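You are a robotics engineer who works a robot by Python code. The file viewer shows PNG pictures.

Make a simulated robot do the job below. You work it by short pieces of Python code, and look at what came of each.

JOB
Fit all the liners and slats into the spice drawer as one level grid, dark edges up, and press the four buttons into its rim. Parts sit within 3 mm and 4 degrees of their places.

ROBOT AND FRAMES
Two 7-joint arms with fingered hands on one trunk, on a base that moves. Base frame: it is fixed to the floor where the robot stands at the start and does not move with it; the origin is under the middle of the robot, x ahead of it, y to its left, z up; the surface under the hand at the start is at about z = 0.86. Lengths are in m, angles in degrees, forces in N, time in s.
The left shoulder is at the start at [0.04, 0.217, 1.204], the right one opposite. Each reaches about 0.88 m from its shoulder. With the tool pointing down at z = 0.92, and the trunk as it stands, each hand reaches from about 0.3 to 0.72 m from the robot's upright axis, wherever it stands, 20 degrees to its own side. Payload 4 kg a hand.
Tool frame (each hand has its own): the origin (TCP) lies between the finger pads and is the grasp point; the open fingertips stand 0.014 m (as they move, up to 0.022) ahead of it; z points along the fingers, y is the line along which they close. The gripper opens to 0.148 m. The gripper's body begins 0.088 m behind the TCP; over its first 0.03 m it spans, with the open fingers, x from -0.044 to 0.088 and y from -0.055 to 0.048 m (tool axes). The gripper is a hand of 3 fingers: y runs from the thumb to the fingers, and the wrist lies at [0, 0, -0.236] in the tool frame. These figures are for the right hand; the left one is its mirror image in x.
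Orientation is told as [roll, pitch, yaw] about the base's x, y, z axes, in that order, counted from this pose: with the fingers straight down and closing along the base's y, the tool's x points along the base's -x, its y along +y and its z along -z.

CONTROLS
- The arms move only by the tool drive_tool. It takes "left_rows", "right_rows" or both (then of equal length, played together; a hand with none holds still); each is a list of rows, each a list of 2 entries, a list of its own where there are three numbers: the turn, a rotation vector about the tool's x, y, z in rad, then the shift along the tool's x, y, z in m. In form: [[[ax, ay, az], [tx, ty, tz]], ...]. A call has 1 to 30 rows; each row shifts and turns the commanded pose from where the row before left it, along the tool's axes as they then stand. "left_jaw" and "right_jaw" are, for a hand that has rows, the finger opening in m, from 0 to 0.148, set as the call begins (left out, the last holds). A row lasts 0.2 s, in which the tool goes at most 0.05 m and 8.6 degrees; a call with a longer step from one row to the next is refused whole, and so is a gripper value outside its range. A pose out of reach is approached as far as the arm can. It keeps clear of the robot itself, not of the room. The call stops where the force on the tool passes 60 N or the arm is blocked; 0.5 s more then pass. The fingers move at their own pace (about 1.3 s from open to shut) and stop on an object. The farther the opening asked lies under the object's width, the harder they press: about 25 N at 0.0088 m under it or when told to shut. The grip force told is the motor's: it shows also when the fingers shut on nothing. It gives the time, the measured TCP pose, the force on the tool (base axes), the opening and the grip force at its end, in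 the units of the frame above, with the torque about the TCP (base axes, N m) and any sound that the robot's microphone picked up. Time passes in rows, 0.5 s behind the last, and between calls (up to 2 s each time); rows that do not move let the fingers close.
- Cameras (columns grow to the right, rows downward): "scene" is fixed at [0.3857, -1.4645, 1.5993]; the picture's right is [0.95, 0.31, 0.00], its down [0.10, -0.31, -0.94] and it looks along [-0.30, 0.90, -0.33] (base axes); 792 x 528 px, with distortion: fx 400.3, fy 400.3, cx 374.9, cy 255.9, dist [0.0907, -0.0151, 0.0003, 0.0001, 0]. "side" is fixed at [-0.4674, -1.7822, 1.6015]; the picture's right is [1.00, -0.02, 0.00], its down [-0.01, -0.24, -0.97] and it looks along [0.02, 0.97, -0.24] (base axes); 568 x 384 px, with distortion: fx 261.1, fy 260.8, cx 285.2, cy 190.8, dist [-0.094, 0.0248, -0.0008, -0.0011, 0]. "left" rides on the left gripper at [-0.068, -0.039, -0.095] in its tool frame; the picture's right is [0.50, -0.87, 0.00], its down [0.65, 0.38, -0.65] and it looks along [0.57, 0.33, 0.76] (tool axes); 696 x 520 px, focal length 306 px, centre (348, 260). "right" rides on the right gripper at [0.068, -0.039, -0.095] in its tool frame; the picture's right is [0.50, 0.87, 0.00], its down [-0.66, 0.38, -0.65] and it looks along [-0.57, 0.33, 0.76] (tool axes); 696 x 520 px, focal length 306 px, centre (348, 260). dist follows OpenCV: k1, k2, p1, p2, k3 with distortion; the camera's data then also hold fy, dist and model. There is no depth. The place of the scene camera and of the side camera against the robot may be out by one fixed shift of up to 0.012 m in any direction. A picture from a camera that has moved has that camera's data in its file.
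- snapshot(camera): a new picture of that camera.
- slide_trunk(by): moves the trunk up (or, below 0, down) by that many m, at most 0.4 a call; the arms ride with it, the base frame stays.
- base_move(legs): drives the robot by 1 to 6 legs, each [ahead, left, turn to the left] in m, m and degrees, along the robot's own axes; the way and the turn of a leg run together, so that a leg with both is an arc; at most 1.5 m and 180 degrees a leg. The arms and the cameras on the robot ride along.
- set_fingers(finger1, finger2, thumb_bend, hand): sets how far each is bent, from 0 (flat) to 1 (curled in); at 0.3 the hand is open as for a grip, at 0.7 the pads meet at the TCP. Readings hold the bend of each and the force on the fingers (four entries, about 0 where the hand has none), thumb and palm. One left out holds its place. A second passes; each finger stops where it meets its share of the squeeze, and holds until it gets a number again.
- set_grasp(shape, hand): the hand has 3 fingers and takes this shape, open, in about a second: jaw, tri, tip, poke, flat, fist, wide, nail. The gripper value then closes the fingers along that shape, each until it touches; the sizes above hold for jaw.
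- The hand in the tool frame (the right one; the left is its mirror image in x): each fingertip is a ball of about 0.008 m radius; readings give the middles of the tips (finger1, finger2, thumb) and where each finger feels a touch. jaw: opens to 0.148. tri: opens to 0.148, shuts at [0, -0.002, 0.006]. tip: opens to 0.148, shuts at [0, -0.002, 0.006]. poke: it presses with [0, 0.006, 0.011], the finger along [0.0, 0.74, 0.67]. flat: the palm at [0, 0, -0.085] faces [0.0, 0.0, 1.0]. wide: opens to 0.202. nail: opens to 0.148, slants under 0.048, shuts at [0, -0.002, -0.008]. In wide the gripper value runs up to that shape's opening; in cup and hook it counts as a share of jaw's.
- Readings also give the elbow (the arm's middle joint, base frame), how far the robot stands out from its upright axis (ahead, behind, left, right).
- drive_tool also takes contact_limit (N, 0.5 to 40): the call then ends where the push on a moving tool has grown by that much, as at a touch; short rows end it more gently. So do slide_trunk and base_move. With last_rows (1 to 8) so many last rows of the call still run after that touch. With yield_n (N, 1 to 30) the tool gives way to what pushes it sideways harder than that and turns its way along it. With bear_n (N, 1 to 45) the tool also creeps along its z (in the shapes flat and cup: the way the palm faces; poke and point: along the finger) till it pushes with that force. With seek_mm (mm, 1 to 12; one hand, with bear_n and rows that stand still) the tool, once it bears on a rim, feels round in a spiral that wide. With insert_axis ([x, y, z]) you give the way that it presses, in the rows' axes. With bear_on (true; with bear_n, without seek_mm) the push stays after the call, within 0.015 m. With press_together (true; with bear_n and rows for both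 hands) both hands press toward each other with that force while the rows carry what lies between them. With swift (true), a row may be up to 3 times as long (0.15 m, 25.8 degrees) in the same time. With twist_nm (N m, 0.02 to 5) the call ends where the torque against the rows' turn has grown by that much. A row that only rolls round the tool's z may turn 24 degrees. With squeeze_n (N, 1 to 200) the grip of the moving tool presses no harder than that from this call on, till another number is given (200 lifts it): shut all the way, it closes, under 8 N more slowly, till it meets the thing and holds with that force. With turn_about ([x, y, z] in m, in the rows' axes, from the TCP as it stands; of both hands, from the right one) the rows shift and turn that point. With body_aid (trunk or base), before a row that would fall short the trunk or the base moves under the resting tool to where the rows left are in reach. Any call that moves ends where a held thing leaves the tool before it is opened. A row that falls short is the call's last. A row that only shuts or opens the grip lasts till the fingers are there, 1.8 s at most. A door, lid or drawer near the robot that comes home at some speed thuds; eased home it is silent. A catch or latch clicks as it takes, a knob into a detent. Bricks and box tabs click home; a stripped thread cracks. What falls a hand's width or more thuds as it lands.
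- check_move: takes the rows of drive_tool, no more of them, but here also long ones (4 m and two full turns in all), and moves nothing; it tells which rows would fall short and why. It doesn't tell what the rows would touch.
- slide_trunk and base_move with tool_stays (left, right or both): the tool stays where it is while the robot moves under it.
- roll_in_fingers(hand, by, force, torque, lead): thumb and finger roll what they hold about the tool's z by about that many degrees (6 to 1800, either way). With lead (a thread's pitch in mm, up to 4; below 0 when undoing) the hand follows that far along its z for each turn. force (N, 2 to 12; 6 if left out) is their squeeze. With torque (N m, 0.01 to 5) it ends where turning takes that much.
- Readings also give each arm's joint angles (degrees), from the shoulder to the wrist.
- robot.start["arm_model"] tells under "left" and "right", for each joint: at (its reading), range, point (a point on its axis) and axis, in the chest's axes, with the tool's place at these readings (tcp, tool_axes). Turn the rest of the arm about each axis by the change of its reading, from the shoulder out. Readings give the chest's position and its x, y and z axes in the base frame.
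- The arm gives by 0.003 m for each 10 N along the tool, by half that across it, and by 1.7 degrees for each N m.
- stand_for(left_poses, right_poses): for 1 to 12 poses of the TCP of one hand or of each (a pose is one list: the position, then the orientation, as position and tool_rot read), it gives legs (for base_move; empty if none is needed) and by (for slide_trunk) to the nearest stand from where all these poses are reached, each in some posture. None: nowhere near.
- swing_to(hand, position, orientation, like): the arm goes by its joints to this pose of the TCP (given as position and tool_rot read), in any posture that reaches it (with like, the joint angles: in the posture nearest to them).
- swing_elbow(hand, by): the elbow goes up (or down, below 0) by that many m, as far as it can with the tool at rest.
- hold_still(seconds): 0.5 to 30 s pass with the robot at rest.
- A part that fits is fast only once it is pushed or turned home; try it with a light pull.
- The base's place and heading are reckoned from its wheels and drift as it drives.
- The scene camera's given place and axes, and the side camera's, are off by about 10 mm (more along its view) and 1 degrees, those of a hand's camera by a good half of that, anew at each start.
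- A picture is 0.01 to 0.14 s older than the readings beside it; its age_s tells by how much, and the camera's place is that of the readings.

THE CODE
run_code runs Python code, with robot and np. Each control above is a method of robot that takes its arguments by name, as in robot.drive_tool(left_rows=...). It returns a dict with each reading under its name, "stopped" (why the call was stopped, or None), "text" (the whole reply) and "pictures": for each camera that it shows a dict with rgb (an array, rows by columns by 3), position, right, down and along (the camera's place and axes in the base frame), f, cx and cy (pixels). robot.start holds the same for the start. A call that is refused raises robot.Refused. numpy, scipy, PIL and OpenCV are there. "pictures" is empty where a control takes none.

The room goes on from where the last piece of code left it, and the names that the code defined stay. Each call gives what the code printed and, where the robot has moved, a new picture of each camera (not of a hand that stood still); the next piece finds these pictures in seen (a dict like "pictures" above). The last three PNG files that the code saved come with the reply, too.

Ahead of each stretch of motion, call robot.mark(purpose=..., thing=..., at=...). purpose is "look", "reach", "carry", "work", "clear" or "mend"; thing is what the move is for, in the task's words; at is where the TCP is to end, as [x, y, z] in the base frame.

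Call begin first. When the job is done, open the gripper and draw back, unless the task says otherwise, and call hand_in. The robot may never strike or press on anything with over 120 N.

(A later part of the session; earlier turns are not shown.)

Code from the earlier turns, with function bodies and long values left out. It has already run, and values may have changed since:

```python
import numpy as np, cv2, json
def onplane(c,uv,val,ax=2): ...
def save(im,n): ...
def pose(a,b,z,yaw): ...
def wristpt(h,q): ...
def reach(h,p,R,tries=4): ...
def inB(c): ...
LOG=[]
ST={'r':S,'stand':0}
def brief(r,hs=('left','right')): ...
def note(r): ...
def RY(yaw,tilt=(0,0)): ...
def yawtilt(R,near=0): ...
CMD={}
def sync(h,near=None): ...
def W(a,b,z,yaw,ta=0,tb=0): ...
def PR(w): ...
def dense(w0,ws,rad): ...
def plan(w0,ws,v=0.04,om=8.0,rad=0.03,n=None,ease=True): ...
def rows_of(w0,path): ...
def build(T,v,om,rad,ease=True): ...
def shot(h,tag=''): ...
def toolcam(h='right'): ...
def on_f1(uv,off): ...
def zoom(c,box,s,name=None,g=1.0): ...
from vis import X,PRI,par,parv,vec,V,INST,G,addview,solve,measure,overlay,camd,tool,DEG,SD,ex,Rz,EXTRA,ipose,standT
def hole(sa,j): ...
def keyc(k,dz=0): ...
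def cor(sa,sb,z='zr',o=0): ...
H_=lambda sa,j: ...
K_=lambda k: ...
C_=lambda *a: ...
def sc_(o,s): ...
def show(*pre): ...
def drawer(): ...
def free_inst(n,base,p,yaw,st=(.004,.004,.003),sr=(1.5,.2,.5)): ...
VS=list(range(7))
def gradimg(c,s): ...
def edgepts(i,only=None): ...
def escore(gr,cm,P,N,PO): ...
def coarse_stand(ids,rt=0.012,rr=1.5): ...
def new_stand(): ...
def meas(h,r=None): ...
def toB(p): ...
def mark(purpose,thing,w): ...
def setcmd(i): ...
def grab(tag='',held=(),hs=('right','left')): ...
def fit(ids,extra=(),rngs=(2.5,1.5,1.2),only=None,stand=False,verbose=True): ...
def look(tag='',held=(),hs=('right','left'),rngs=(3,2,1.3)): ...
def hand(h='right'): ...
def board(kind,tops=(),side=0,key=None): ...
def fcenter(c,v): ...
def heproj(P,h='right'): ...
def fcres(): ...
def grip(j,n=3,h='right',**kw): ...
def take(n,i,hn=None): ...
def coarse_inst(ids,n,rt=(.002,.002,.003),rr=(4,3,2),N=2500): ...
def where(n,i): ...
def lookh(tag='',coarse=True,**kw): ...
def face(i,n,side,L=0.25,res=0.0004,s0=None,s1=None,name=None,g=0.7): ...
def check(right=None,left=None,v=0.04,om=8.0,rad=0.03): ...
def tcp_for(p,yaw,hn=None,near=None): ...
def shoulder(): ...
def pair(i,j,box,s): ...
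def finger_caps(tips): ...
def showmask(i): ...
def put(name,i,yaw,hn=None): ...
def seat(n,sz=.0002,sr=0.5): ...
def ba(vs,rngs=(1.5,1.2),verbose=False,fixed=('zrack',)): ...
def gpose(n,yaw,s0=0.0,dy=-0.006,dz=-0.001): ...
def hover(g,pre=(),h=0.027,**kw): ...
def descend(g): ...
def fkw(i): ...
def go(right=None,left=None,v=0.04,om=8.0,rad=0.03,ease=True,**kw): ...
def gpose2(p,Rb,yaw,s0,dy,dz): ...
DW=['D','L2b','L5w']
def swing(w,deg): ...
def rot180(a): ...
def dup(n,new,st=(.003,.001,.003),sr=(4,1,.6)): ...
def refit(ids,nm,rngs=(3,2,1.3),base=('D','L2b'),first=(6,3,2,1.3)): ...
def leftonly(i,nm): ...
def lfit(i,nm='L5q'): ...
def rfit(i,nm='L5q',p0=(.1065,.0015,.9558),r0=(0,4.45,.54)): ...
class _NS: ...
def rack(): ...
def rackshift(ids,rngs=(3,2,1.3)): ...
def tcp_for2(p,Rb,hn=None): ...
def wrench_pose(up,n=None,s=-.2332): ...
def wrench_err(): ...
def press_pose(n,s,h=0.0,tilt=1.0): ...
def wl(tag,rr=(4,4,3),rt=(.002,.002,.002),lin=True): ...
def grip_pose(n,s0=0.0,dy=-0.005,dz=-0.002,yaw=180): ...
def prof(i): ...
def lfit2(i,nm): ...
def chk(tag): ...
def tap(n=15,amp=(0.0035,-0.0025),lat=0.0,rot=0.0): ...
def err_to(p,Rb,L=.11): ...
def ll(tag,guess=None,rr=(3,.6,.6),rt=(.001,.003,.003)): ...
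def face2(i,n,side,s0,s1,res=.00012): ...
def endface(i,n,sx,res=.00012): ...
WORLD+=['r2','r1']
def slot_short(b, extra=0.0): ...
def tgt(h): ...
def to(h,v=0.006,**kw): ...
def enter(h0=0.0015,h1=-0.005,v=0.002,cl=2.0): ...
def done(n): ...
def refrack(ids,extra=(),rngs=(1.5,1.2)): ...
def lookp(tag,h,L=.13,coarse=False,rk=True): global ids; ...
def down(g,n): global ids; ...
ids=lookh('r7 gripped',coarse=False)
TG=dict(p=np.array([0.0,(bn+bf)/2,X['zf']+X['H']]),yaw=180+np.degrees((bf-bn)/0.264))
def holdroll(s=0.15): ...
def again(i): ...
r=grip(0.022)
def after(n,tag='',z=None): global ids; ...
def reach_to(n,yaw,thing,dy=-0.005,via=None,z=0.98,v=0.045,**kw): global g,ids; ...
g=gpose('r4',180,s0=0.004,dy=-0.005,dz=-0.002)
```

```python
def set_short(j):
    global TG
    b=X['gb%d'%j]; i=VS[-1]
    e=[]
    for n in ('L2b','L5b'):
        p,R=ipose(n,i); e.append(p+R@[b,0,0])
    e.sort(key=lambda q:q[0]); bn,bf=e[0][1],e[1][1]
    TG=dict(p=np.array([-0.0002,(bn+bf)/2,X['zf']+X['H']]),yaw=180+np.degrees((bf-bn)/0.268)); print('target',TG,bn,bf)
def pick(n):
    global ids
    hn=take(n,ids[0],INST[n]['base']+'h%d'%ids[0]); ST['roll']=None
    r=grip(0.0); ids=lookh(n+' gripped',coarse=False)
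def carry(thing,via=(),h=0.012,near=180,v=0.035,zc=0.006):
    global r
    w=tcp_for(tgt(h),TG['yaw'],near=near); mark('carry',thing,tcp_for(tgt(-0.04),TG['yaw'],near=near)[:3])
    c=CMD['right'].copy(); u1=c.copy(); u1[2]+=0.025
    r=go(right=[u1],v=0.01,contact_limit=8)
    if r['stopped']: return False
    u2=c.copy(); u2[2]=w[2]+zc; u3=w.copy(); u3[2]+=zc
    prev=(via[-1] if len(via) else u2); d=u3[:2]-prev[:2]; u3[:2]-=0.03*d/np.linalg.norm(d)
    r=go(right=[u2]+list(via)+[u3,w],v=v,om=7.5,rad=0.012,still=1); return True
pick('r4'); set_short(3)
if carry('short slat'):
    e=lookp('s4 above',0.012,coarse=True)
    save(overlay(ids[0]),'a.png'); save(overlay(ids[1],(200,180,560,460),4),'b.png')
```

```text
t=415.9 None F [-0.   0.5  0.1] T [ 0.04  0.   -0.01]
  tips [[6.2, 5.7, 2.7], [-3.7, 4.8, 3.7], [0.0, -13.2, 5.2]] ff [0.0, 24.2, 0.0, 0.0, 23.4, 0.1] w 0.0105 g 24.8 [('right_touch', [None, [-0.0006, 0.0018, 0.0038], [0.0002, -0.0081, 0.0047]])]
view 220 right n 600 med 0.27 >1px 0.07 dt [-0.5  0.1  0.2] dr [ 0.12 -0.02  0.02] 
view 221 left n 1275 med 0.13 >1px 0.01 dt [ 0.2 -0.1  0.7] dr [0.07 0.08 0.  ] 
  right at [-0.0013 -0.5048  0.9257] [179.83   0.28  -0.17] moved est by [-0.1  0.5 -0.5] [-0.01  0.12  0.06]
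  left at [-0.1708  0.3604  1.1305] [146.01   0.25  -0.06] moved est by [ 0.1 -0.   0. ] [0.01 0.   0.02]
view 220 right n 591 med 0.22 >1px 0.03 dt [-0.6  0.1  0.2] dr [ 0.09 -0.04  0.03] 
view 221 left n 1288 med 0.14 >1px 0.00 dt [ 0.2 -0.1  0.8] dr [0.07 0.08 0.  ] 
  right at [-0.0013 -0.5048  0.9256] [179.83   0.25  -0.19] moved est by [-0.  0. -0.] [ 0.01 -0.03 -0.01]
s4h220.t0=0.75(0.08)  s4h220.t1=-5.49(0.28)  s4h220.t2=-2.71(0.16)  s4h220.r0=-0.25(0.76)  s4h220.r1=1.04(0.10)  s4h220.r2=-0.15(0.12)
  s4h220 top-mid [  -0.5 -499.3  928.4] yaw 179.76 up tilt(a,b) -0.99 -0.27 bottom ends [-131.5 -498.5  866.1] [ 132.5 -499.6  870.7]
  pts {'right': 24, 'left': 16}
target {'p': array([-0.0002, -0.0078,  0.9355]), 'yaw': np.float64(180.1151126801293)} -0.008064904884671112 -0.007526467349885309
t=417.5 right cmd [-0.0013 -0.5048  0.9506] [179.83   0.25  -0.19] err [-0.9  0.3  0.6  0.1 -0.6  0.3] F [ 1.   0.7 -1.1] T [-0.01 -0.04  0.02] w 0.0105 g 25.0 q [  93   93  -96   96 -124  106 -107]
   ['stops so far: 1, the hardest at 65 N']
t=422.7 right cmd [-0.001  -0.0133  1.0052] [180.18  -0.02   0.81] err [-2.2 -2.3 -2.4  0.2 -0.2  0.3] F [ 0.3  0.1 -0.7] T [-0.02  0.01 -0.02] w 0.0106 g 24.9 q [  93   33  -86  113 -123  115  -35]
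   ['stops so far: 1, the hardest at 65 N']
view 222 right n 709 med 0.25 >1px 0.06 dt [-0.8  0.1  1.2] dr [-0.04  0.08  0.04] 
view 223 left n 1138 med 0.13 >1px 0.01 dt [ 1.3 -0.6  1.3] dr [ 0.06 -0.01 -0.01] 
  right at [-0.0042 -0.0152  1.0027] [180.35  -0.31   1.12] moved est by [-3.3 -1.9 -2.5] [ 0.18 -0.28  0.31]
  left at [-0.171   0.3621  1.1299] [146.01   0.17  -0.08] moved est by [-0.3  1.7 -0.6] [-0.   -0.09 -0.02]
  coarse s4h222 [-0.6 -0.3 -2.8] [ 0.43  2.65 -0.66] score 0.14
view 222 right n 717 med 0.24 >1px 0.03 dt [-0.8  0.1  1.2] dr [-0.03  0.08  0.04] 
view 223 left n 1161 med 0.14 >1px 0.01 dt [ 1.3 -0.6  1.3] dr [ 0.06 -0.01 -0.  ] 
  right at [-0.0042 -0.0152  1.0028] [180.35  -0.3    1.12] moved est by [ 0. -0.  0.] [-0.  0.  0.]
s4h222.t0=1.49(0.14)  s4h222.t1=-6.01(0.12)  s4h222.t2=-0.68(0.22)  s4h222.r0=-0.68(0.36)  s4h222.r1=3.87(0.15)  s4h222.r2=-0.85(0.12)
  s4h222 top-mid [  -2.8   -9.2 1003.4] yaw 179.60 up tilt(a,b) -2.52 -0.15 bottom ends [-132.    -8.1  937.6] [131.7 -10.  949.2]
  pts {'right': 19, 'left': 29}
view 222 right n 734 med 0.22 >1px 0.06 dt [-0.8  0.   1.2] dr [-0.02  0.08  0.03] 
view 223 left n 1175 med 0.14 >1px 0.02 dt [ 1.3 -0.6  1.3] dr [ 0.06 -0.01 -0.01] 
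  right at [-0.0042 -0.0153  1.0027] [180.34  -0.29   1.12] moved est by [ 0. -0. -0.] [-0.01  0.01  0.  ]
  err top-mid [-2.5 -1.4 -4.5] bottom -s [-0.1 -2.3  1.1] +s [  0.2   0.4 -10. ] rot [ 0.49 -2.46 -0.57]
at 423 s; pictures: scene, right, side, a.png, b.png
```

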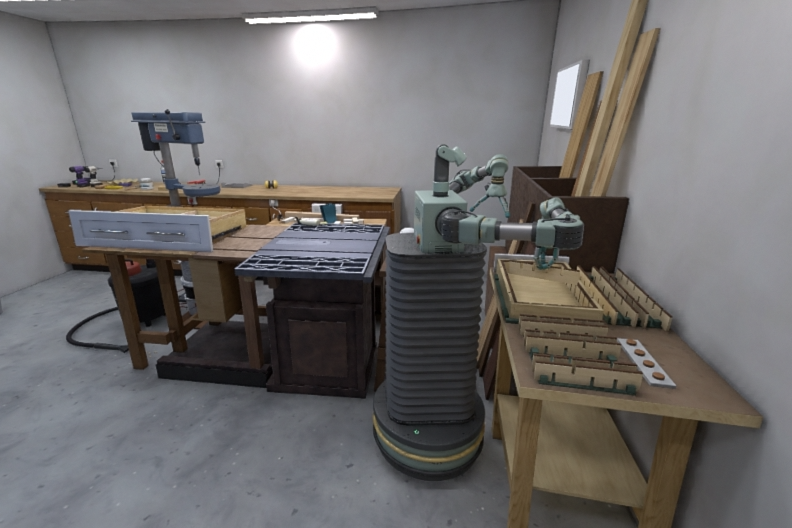

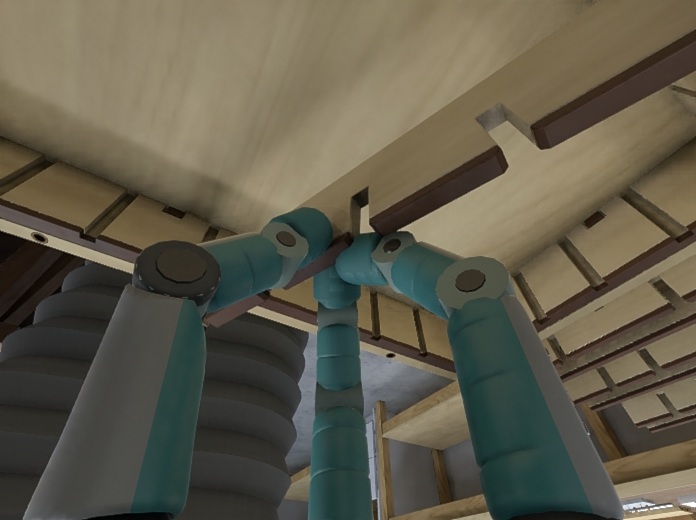

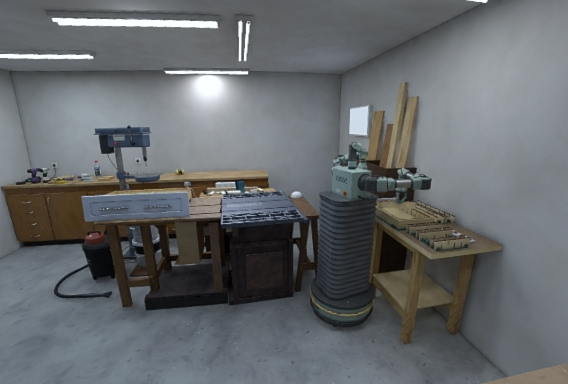

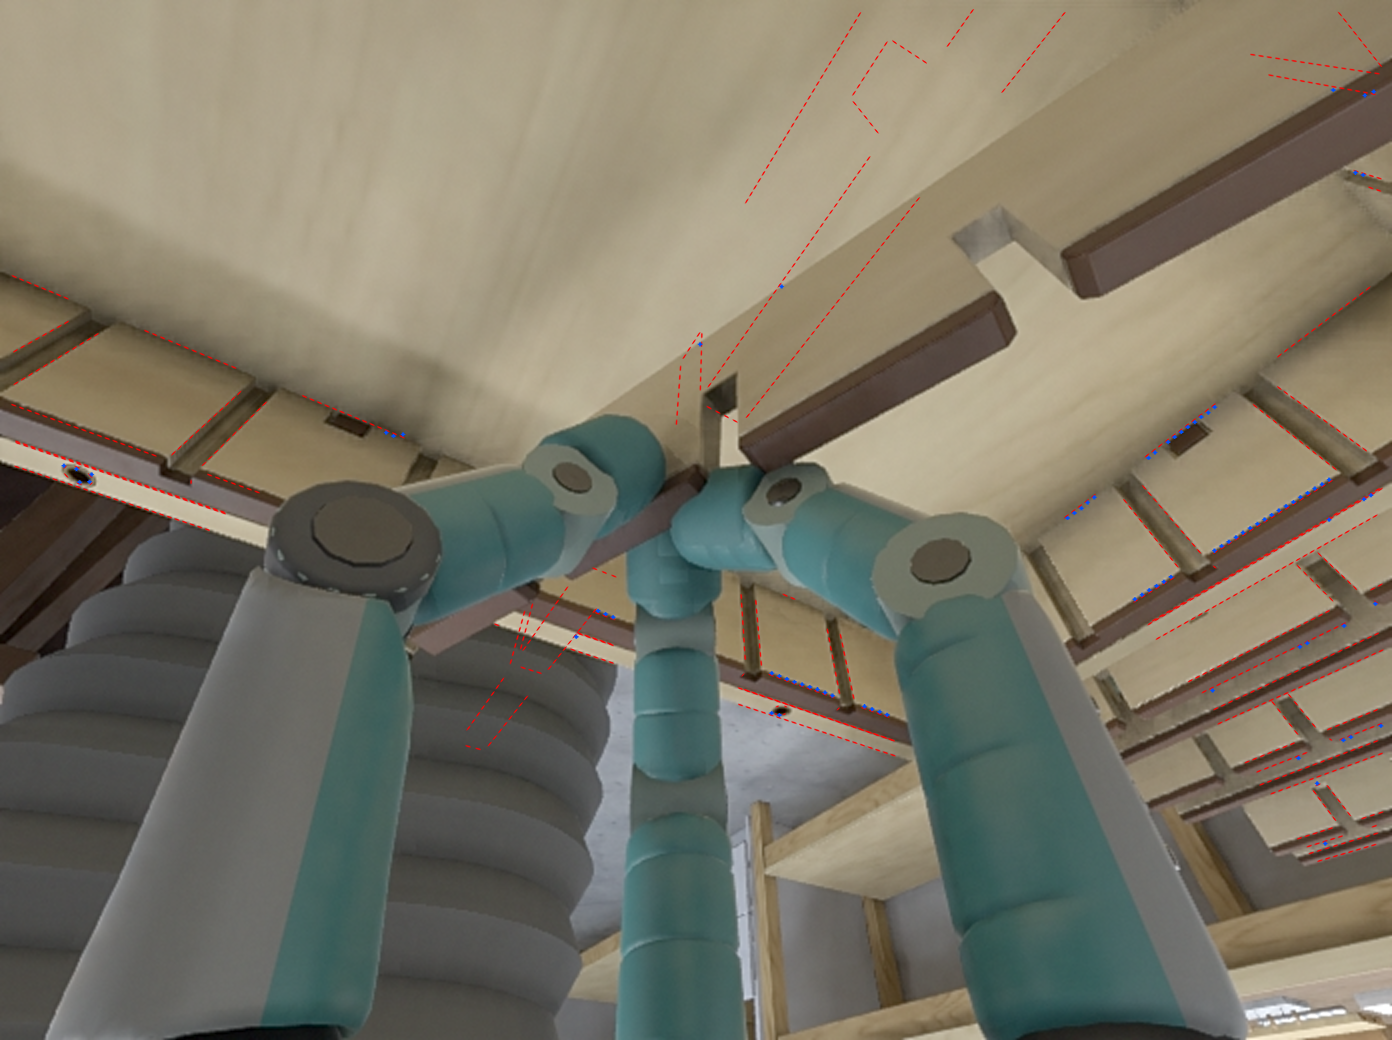

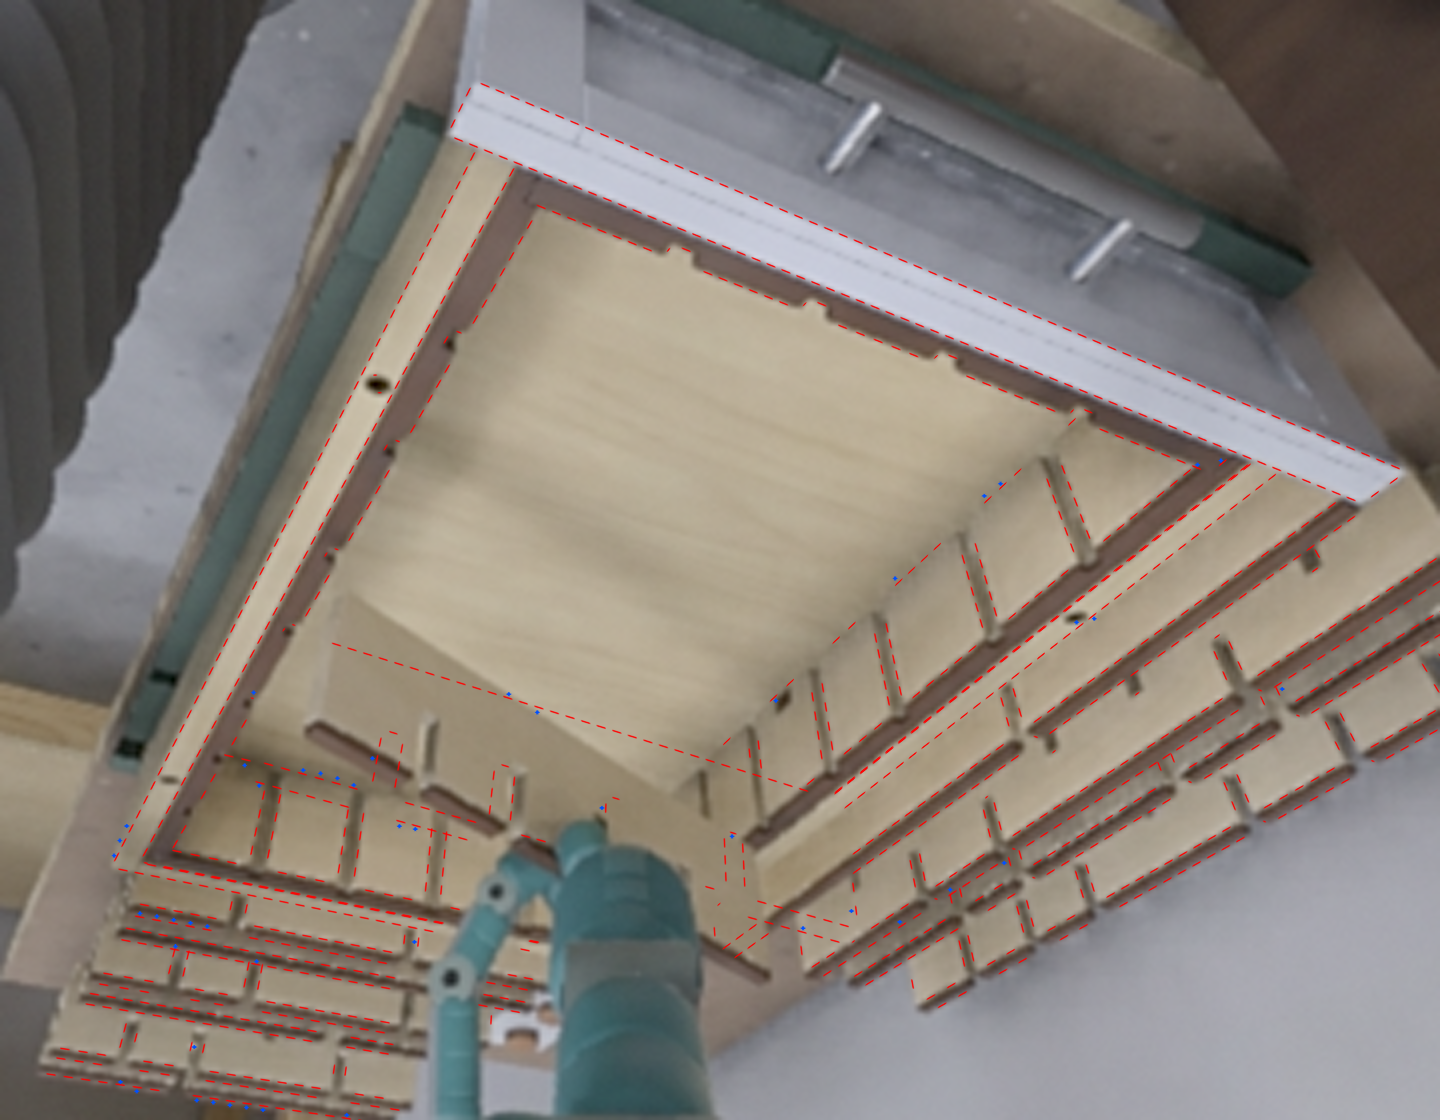

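```python
for r_ in LOG[-4:]: print(r_['time_s'],(np.array(r_['right_fingertips'])*1e3).round(1).tolist(),r_['right_finger forces'],r_['right_grip_width'],r_['right_touch'],r_['right_force'],r_['right_torque'])
save(overlay(220),'a.png'); save(zoom(V[222],(220,150,480,350),5,g=0.7),'b.png')
```

```text
Traceback (most recent call last):
  File "code156", line 1, in <module>
    for r_ in LOG[-4:]: print(r_['time_s'],(np.array(r_['right_fingertips'])*1e3).round(1).tolist(),r_['right_finger forces'],r_['right_grip_width'],r_['right_touch'],r_['right_force'],r_['right_torque'])
                                                                                                                                                     ~~^^^^^^^^^^^^^^^
KeyError: 'right_touch'
at 423 s; pictures: none, as the robot has not moved
```

```python
for r_ in LOG[-4:]: print(r_['time_s'],(np.array(r_['right_fingertips'])*1e3).round(1).tolist(),r_['right_finger forces'],r_['right_grip_width'],r_.get('right_touch'),r_['right_force'],r_['right_torque'])
save(overlay(220),'a.png'); save(zoom(V[222],(220,150,480,350),5,g=0.7),'b.png')
```

```text
414.3 [[16.5, 8.4, 6.2], [-15.9, 10.5, 6.6], [-1.5, -19.2, 6.0]] [0.0, 0.0, 0.0, 0.1, 0.0, 0.0] 0.0217 None [0.1, -0.3, -1.0] [0.0, -0.03, -0.03]
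415.9 [[6.2, 5.7, 2.7], [-3.7, 4.8, 3.7], [0.0, -13.2, 5.2]] [0.0, 24.2, 0.0, 0.0, 23.4, 0.1] 0.0105 [None, [-0.0006, 0.0018, 0.0038], [0.0002, -0.0081, 0.0047]] [-0.1, 0.5, 0.1] [0.04, 0.01, -0.01]
417.5 [[6.2, 5.7, 2.7], [-3.9, 4.3, 4.1], [0.0, -13.2, 5.2]] [0.0, 27.2, 0.0, 0.1, 25.2, 0.0] 0.0105 [None, [-0.0018, 0.0017, 0.0041], [0.0002, -0.0091, 0.0057]] [0.9, 0.8, -1.1] [0.0, -0.04, 0.02]
422.7 [[0.0, 5.0, -0.1], [-9.5, 1.8, 5.0], [-0.2, -13.9, 4.0]] [0.0, 31.7, 0.1, 0.1, 26.9, 0.1] 0.0106 [None, [-0.0057, -0.0018, 0.0043], [-0.0022, -0.0096, 0.0048]] [0.3, 0.1, -0.7] [-0.02, 0.01, -0.02]
at 423 s; pictures: a.png, b.png
```

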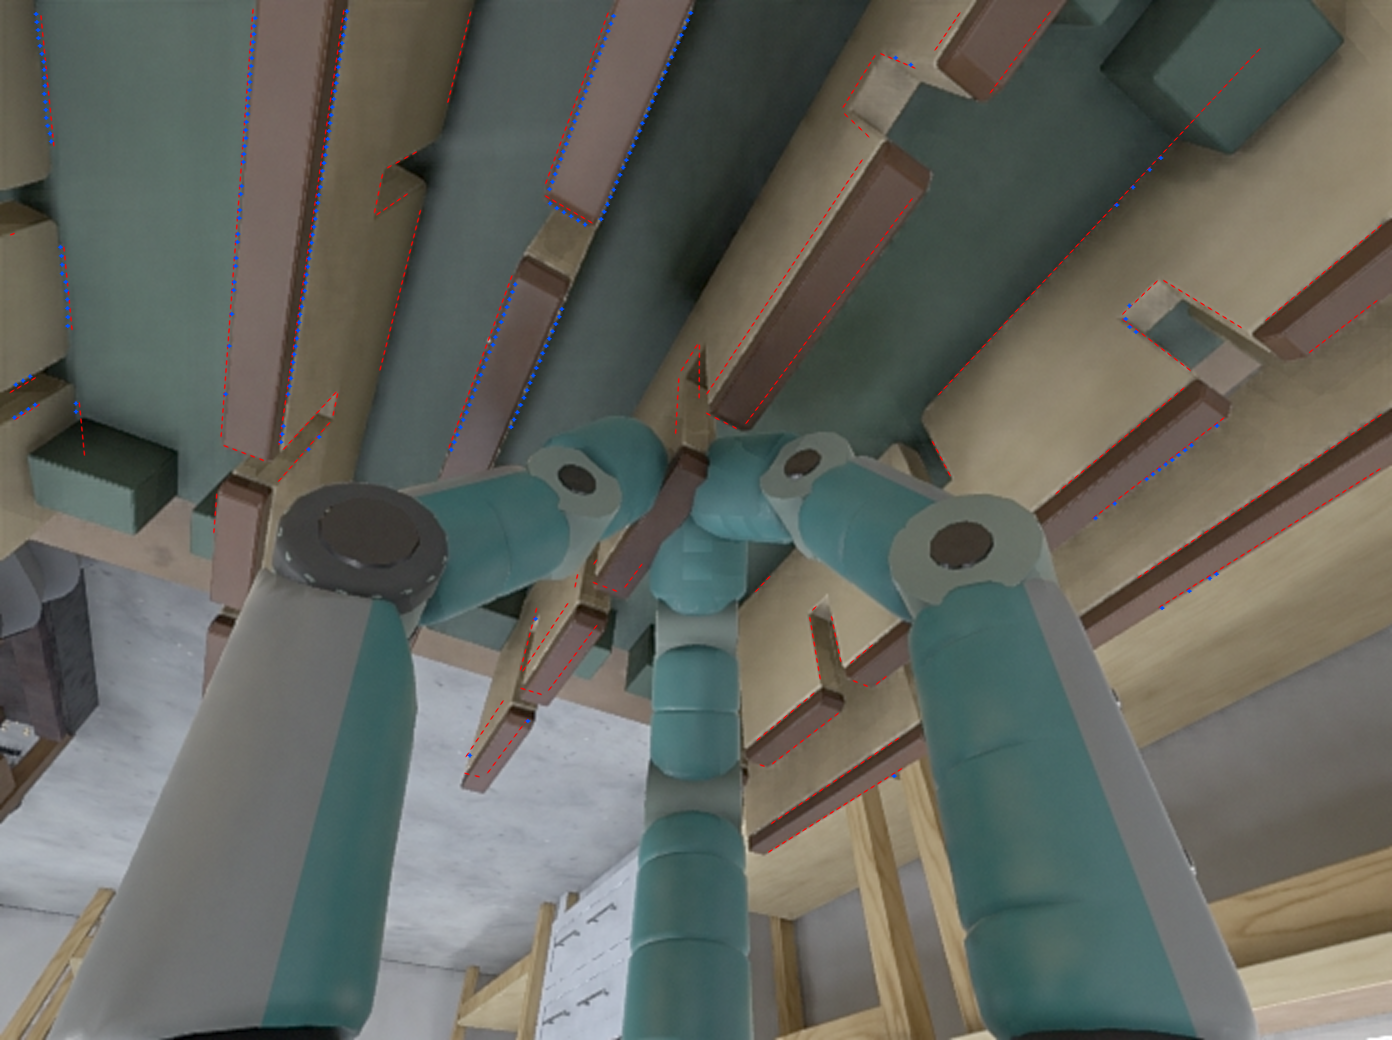

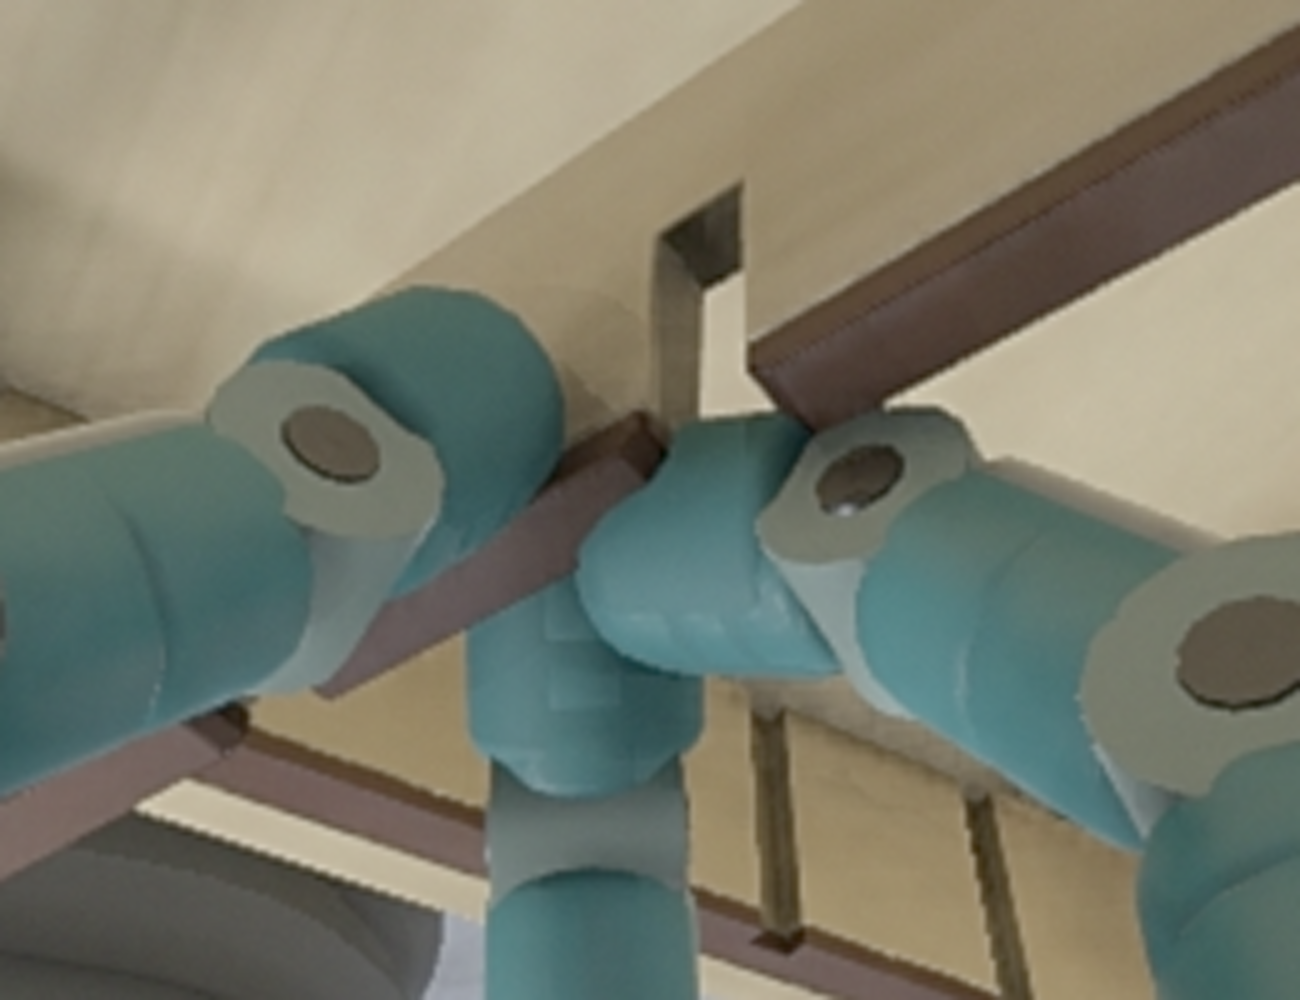

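```python
hn=ST['held']; c=camd(222)
for uv in [(767/2,468/2),(1015/2,338/2),(1097/2,297/2),(427/2,655/2)]:
    print(onplane(c,np.array(uv),1.006).round(4))
for k in range(3): X[hn+'.r%d'%k]=0
X[hn+'.r2']=-25*DEG; X[hn+'.t0']=-0.002; X[hn+'.t1']=-0.006; X[hn+'.t2']=-0.003
coarse_inst(ids,hn,rt=(.004,.003,.003),rr=(5,4,5),N=6000)
coarse_inst(ids,hn)
for k in range(3): PRI[hn+'.r%d'%k]=(X[hn+'.r%d'%k],3*DEG); PRI[hn+'.t%d'%k]=(X[hn+'.t%d'%k],.003)
fit(ids,extra=[hn],rngs=(3,2,1.3)); show(hn+'.'); where(hn,ids[0])
save(overlay(ids[0]),'a.png'); save(overlay(ids[1],(200,180,560,460),4),'b.png')
```

```text
[ 0.0141 -0.0222  1.006 ]
[ 0.0549 -0.0413  1.006 ]
[ 0.0655 -0.0466  1.006 ]
[-0.0773  0.0178  1.006 ]
  coarse s4h222 [-1.7 -0.2  1.7] [1.37 1.45 0.78] score 0.75
  coarse s4h222 [-0.  -0.3  0.7] [0.16 0.13 0.12] score 0.78
view 222 right n 1016 med 0.17 >1px 0.04 dt [-0.8  0.   1.2] dr [-0.02  0.09  0.03] 
view 223 left n 1259 med 0.14 >1px 0.02 dt [ 1.3 -0.6  1.2] dr [ 0.06 -0.02 -0.01] 
s4h222.t0=-0.67(0.06)  s4h222.t1=-5.62(0.08)  s4h222.t2=-4.98(0.12)  s4h222.r0=2.08(0.07)  s4h222.r1=2.00(0.09)  s4h222.r2=-23.60(0.06)
  s4h222 top-mid [  -4.8   -9.7 1007.7] yaw 156.88 up tilt(a,b) -0.18 2.93 bottom ends [-126.    39.1  944.8] [116.8 -64.5 950.8]
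at 423 s; pictures: a.png, b.png
```

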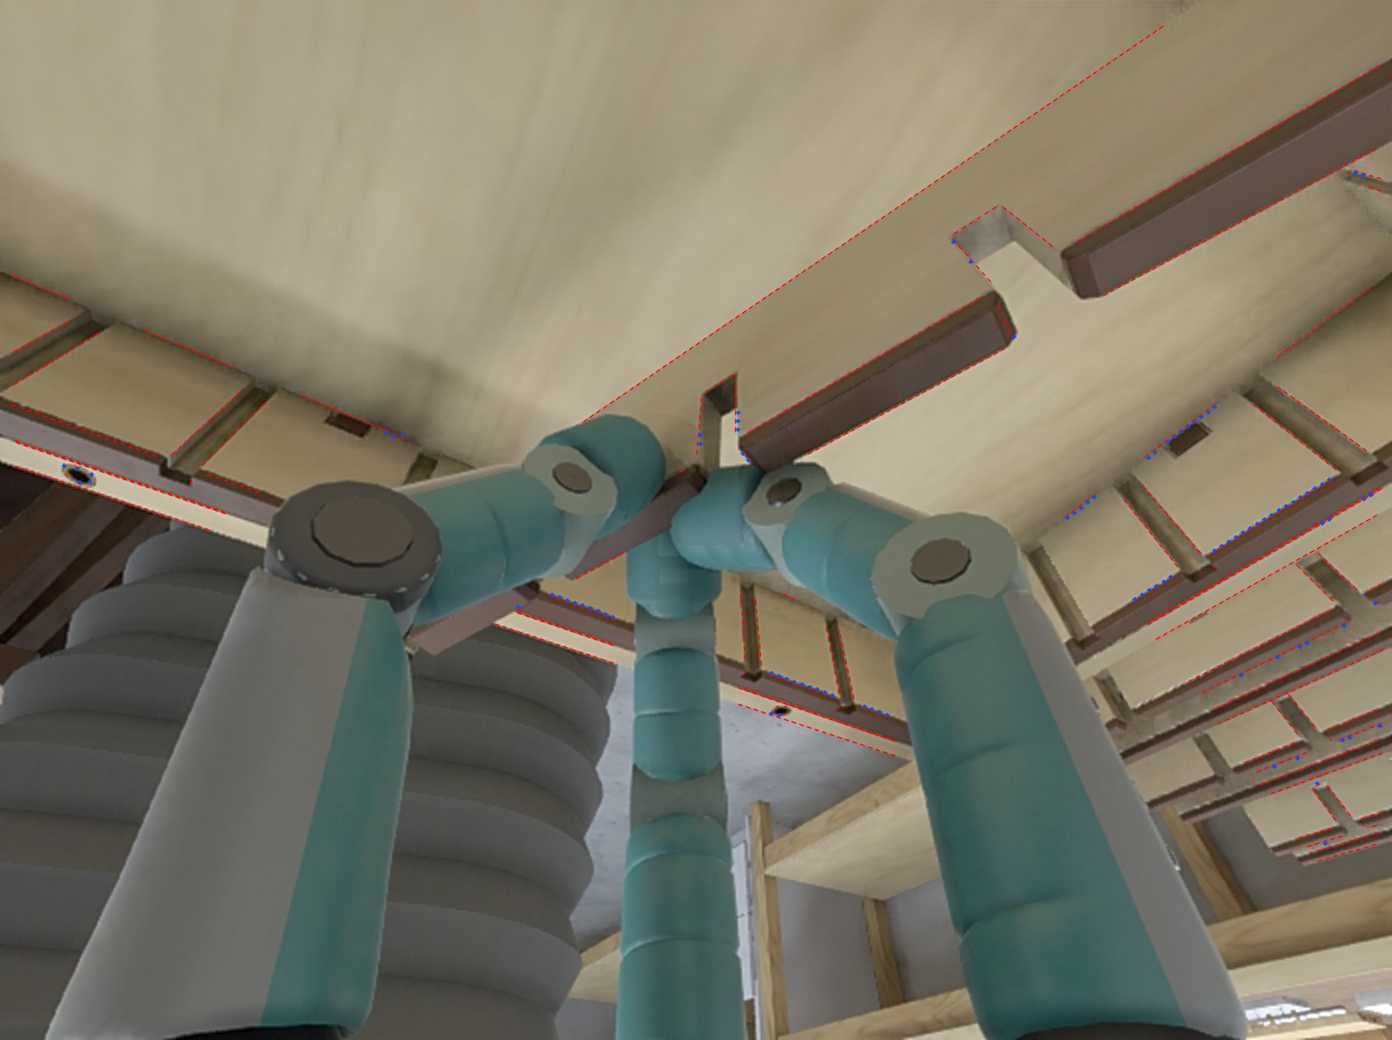

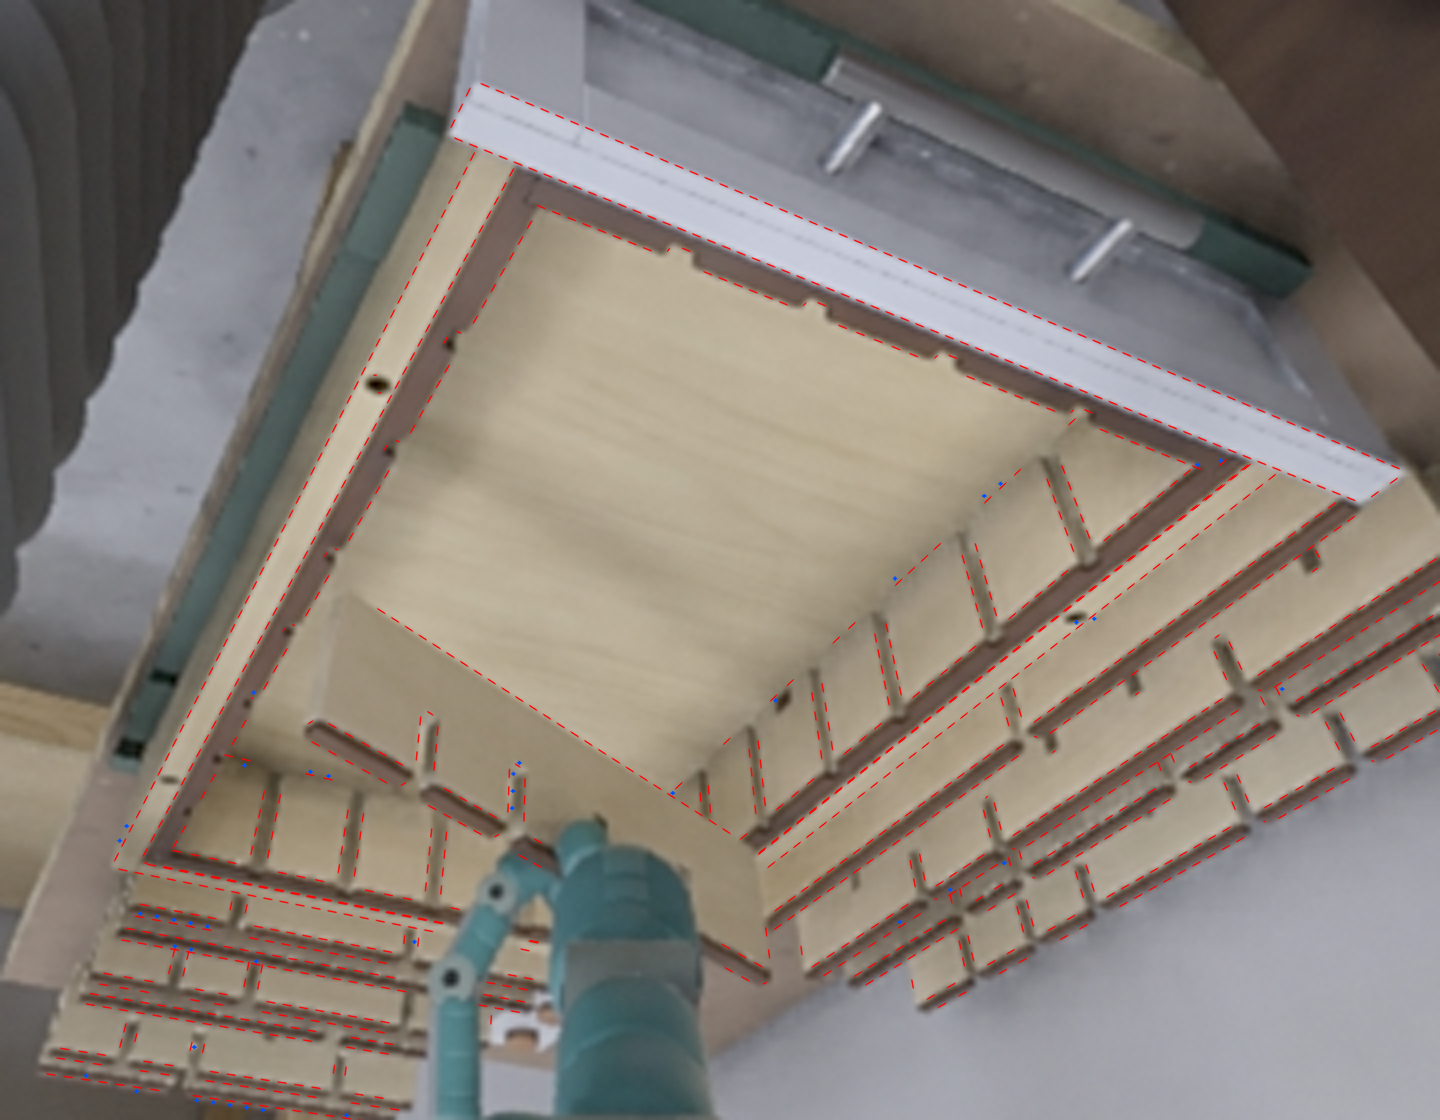

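```python
setcmd(ids[0])
w1=tcp_for(tgt(0.011),TG['yaw']); w2=tcp_for(tgt(0.005),TG['yaw']); print(w1)
r=go(right=[w1,w2],v=0.006,om=4,rad=0.002,still=1)
hand()
e=lookp('s4 5mm',0.005,coarse=True)
save(overlay(ids[0]),'a.png')
```

```text
right at [-0.0042 -0.0153  1.0028] [180.34  -0.29   1.13] moved est by [ 0. -0.  0.] [-0.    0.    0.01]
[  0.0025  -0.0125   1.0017 203.6308   1.9065   2.2493]
t=425.3 right cmd [ 0.0025 -0.0125  0.9957] [203.63   1.91   2.25] err [ 0.1  1.5 -1.6  0.1 -0.1  0. ] F [ 0.6  0.8 -1.4] T [0.   0.02 0.01] w 0.0106 g 25.3 q [  94   33  -89  112 -119  109  -58]
   ['stops so far: 1, the hardest at 65 N']
  tips [[0.1, 6.4, -0.3], [-8.3, 1.8, 4.2], [0.0, -12.3, 5.6]] ff [0.1, 32.1, 0.0, 0.1, 24.7, 0.1] w 0.0106 g 25.3 [('right_touch', [None, [-0.0058, -0.0005, 0.005], [-0.0025, -0.0087, 0.0053]])]
view 224 right n 881 med 0.27 >1px 0.03 dt [-1.   0.3  1.3] dr [0.03 0.05 0.  ] 
view 225 left n 1164 med 0.13 >1px 0.01 dt [ 1.3 -0.7  1.3] dr [ 0.07 -0.01  0.  ] 
  right at [ 0.003  -0.0118  0.9953] [203.82   1.68   2.19] moved est by [ 0.5  0.7 -0.3] [ 0.19 -0.22 -0.06]
  left at [-0.1711  0.3621  1.13  ] [146.01   0.18  -0.09] moved est by [-0.  0.  0.] [ 0.    0.01 -0.01]
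  coarse s4h224 [-0.4  0.5 -0. ] [-0.17 -0.11  0.15] score 0.72
view 224 right n 1145 med 0.21 >1px 0.01 dt [-1.1  0.3  1.3] dr [0.03 0.05 0.  ] 
view 225 left n 1257 med 0.14 >1px 0.00 dt [ 1.3 -0.6  1.3] dr [ 0.07 -0.01  0.  ] 
  right at [ 0.003  -0.0118  0.9954] [203.82   1.68   2.19] moved est by [-0.  0.  0.] [-0. -0. -0.]
s4h224.t0=-0.63(0.05)  s4h224.t1=-4.93(0.07)  s4h224.t2=-4.68(0.10)  s4h224.r0=1.93(0.07)  s4h224.r1=2.05(0.08)  s4h224.r2=-23.36(0.06)
  s4h224 top-mid [   0.6   -7.7 1000.3] yaw -179.45 up tilt(a,b) -0.08 0.06 bottom ends [-131.3   -9.   940.1] [132.7  -6.5 940.5]
  pts {'right': 274, 'left': 94}
view 224 right n 1157 med 0.21 >1px 0.02 dt [-1.1  0.3  1.3] dr [0.02 0.05 0.01] 
view 225 left n 1258 med 0.13 >1px 0.01 dt [ 1.3 -0.6  1.3] dr [ 0.07 -0.01  0.  ] 
  right at [ 0.003  -0.0118  0.9954] [203.83   1.67   2.19] moved est by [-0.  0. -0.] [ 0.01 -0.01  0.  ]
  err top-mid [ 0.8  0.1 -0.7] bottom -s [ 0.9  1.1 -0.5] +s [ 0.9 -1.  -0.8] rot [-0.07 -0.08  0.44]
at 425 s; pictures: scene, right, side, a.png
```

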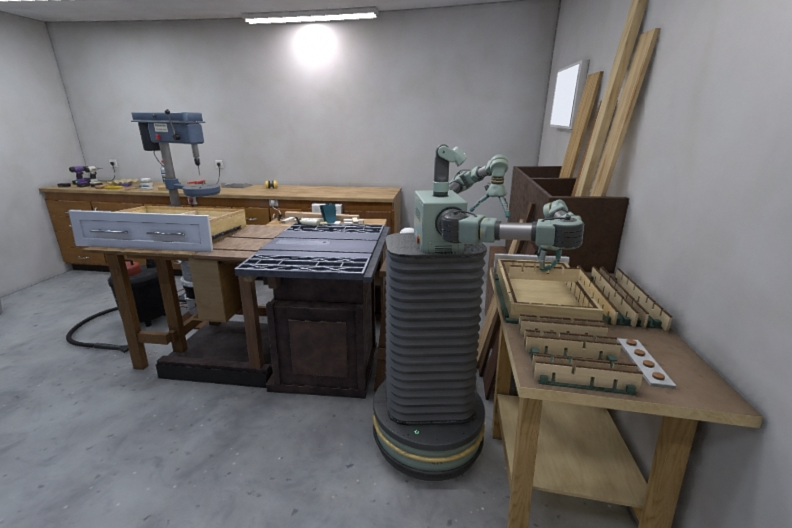

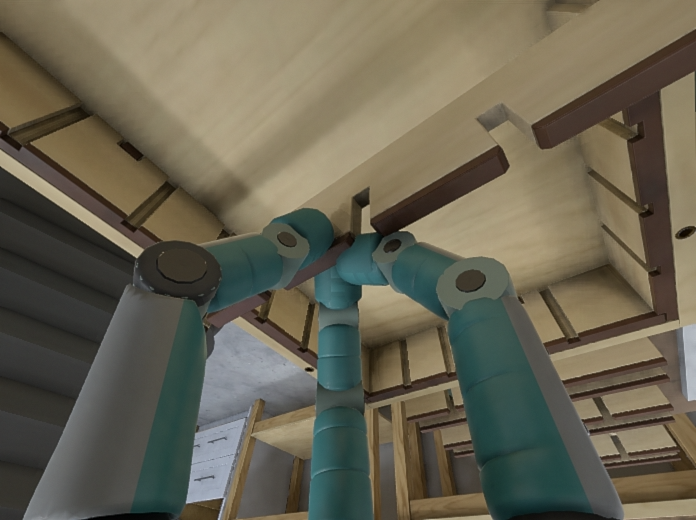

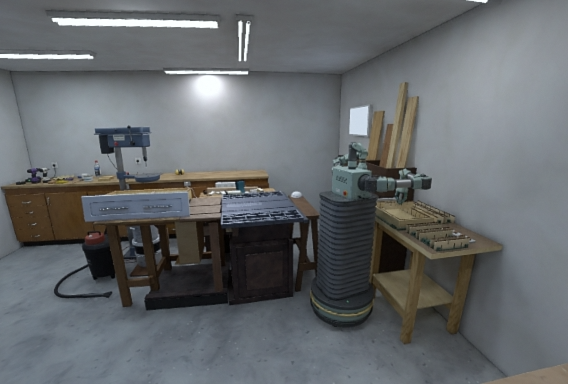

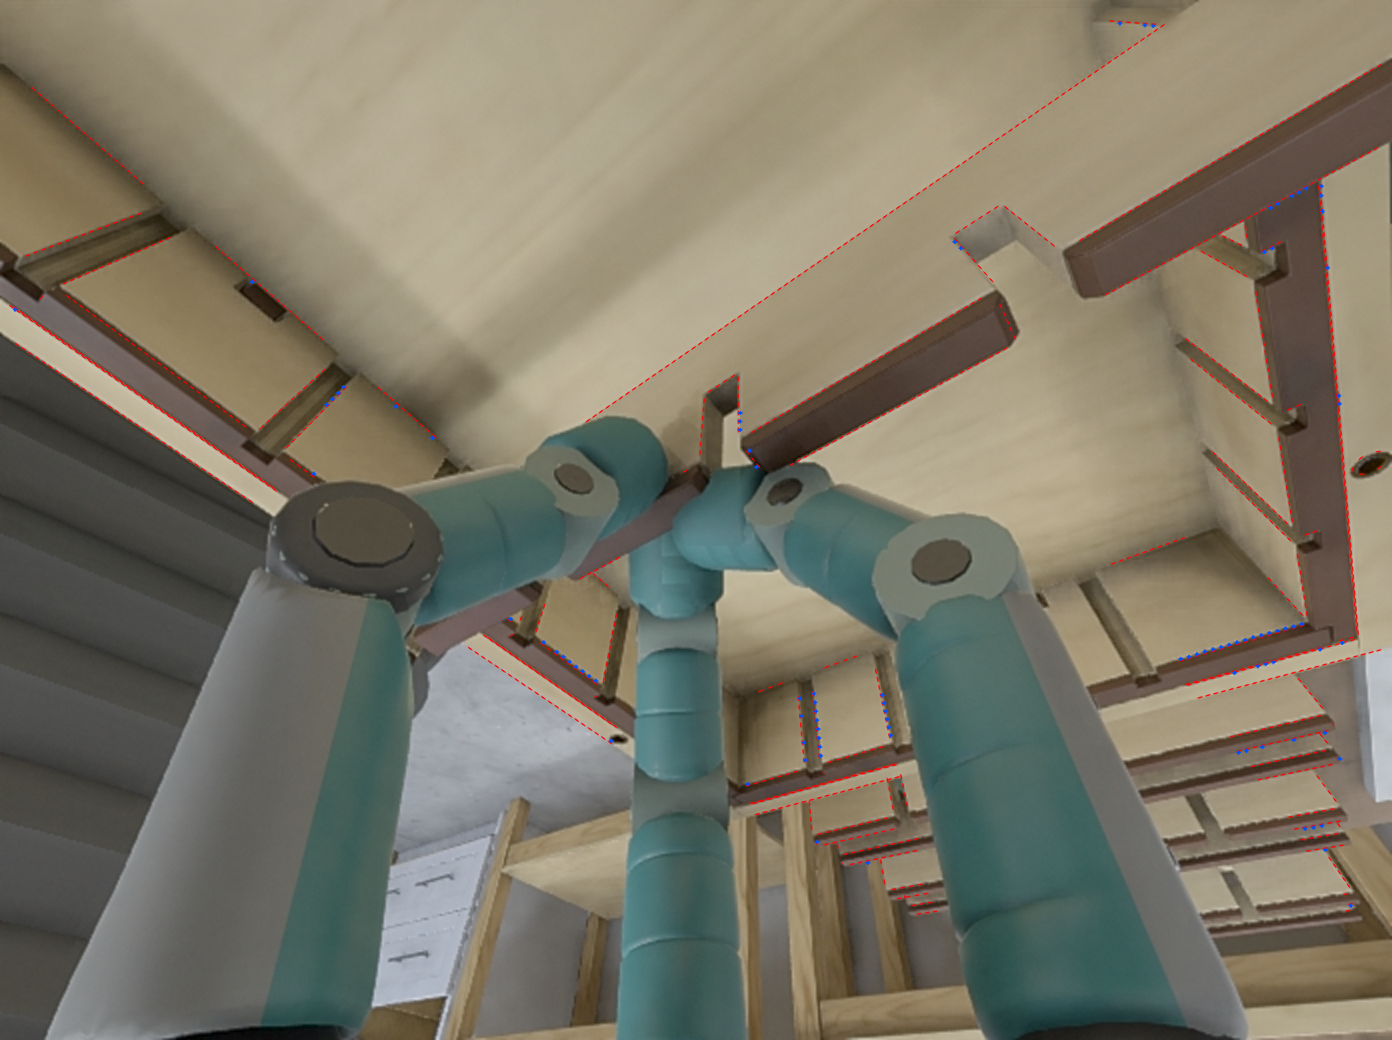

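```python
def refdw(vs,names=None,extra=(),sig=.0006):
    names=names or [n for n in DW if n!='D']
    old={n:(vec(n+'.t',3).copy(),vec(n+'.r',3).copy()) for n in names}
    for n in names:
        PRI[n+'.t0']=(X[n+'.t0'],sig); PRI[n+'.t1']=(X[n+'.t1'],sig); PRI[n+'.t2']=(X['zf']+X['H'],.0002)
        PRI[n+'.r0']=(0,0.4*DEG); PRI[n+'.r1']=(0,0.03*DEG); PRI[n+'.r2']=(X[n+'.r2'],0.15*DEG)
    fit(vs,extra=list(names)+list(extra),rngs=(2,1.5,1.2))
    for n in names: print(' ',n,(vec(n+'.t',3)*1e3).round(2),(vec(n+'.r',3)/DEG).round(2),'change',((vec(n+'.t',3)-old[n][0])*1e3).round(2),((vec(n+'.r',3)-old[n][1])/DEG).round(2),'sd',[round(SD.get(n+'.t%d'%k,0)*1e3,2) for k in range(2)])
refdw([216,217,222,223,224,225],extra=['s4h222','s4h224'])
setcmd(224); set_short(3)
e=err_to(tgt(0.005),Rz(TG['yaw']*DEG),L=.13)
save(overlay(224),'a.png')
```

```text
view 216 right n 725 med 0.18 >1px 0.01 dt [-0.4  0.4 -0.4] dr [ 0.12 -0.08  0.17] 
view 217 left n 1286 med 0.14 >1px 0.00 dt [ 0.2 -0.1  0.6] dr [0.06 0.06 0.01] 
view 222 right n 1031 med 0.15 >1px 0.03 dt [-0.7  0.4  1.5] dr [-0.01  0.03  0.04] 
view 223 left n 1250 med 0.13 >1px 0.01 dt [ 1.3 -0.5  1. ] dr [ 0.05 -0.03  0.  ] 
view 224 right n 1175 med 0.18 >1px 0.03 dt [-1.1  0.7  1.4] dr [ 0.01  0.04 -0.  ] 
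view 225 left n 1257 med 0.13 >1px 0.00 dt [ 1.3 -0.6  1.1] dr [ 0.06 -0.03  0.01] 
  L2b [-133.74    0.51  934.99] [ 0.68  0.03 -0.04] change [ 0.29  0.59 -0.64] [0.75 0.03 0.03] sd [np.float64(0.06), np.float64(0.08)]
  L5b [133.96   0.52 935.42] [-0.17  0.01 -0.02] change [-0.01  0.06 -0.06] [-0.2   0.01 -0.01] sd [np.float64(0.11), np.float64(0.14)]
  s3b [  -0.19 -233.43  935.39] [ 1.35 -0.    0.09] change [ 0.38  0.54 -0.02] [ 1.35 -0.01  0.12] sd [np.float64(0.05), np.float64(0.17)]
  s7b [ -0.41 233.96 935.48] [-0.03 -0.01 -0.04] change [-0.4   0.55  0.22] [-0.09  0.    0.19] sd [np.float64(0.16), np.float64(0.12)]
  right at [ 0.0029 -0.0114  0.9955] [203.82   1.66   2.18] moved est by [-0.1  0.4  0.1] [-0.02 -0.01 -0.02]
target {'p': array([-0.0002, -0.0075,  0.9355]), 'yaw': np.float64(180.00131159715065)} -0.007475850034154593 -0.007469715061572677
  err top-mid [ 0.7  0.2 -0.6] bottom -s [ 0.8  1.4 -0.4] +s [ 0.8 -1.1 -0.8] rot [-0.07 -0.09  0.54]
at 425 s; pictures: a.png
```

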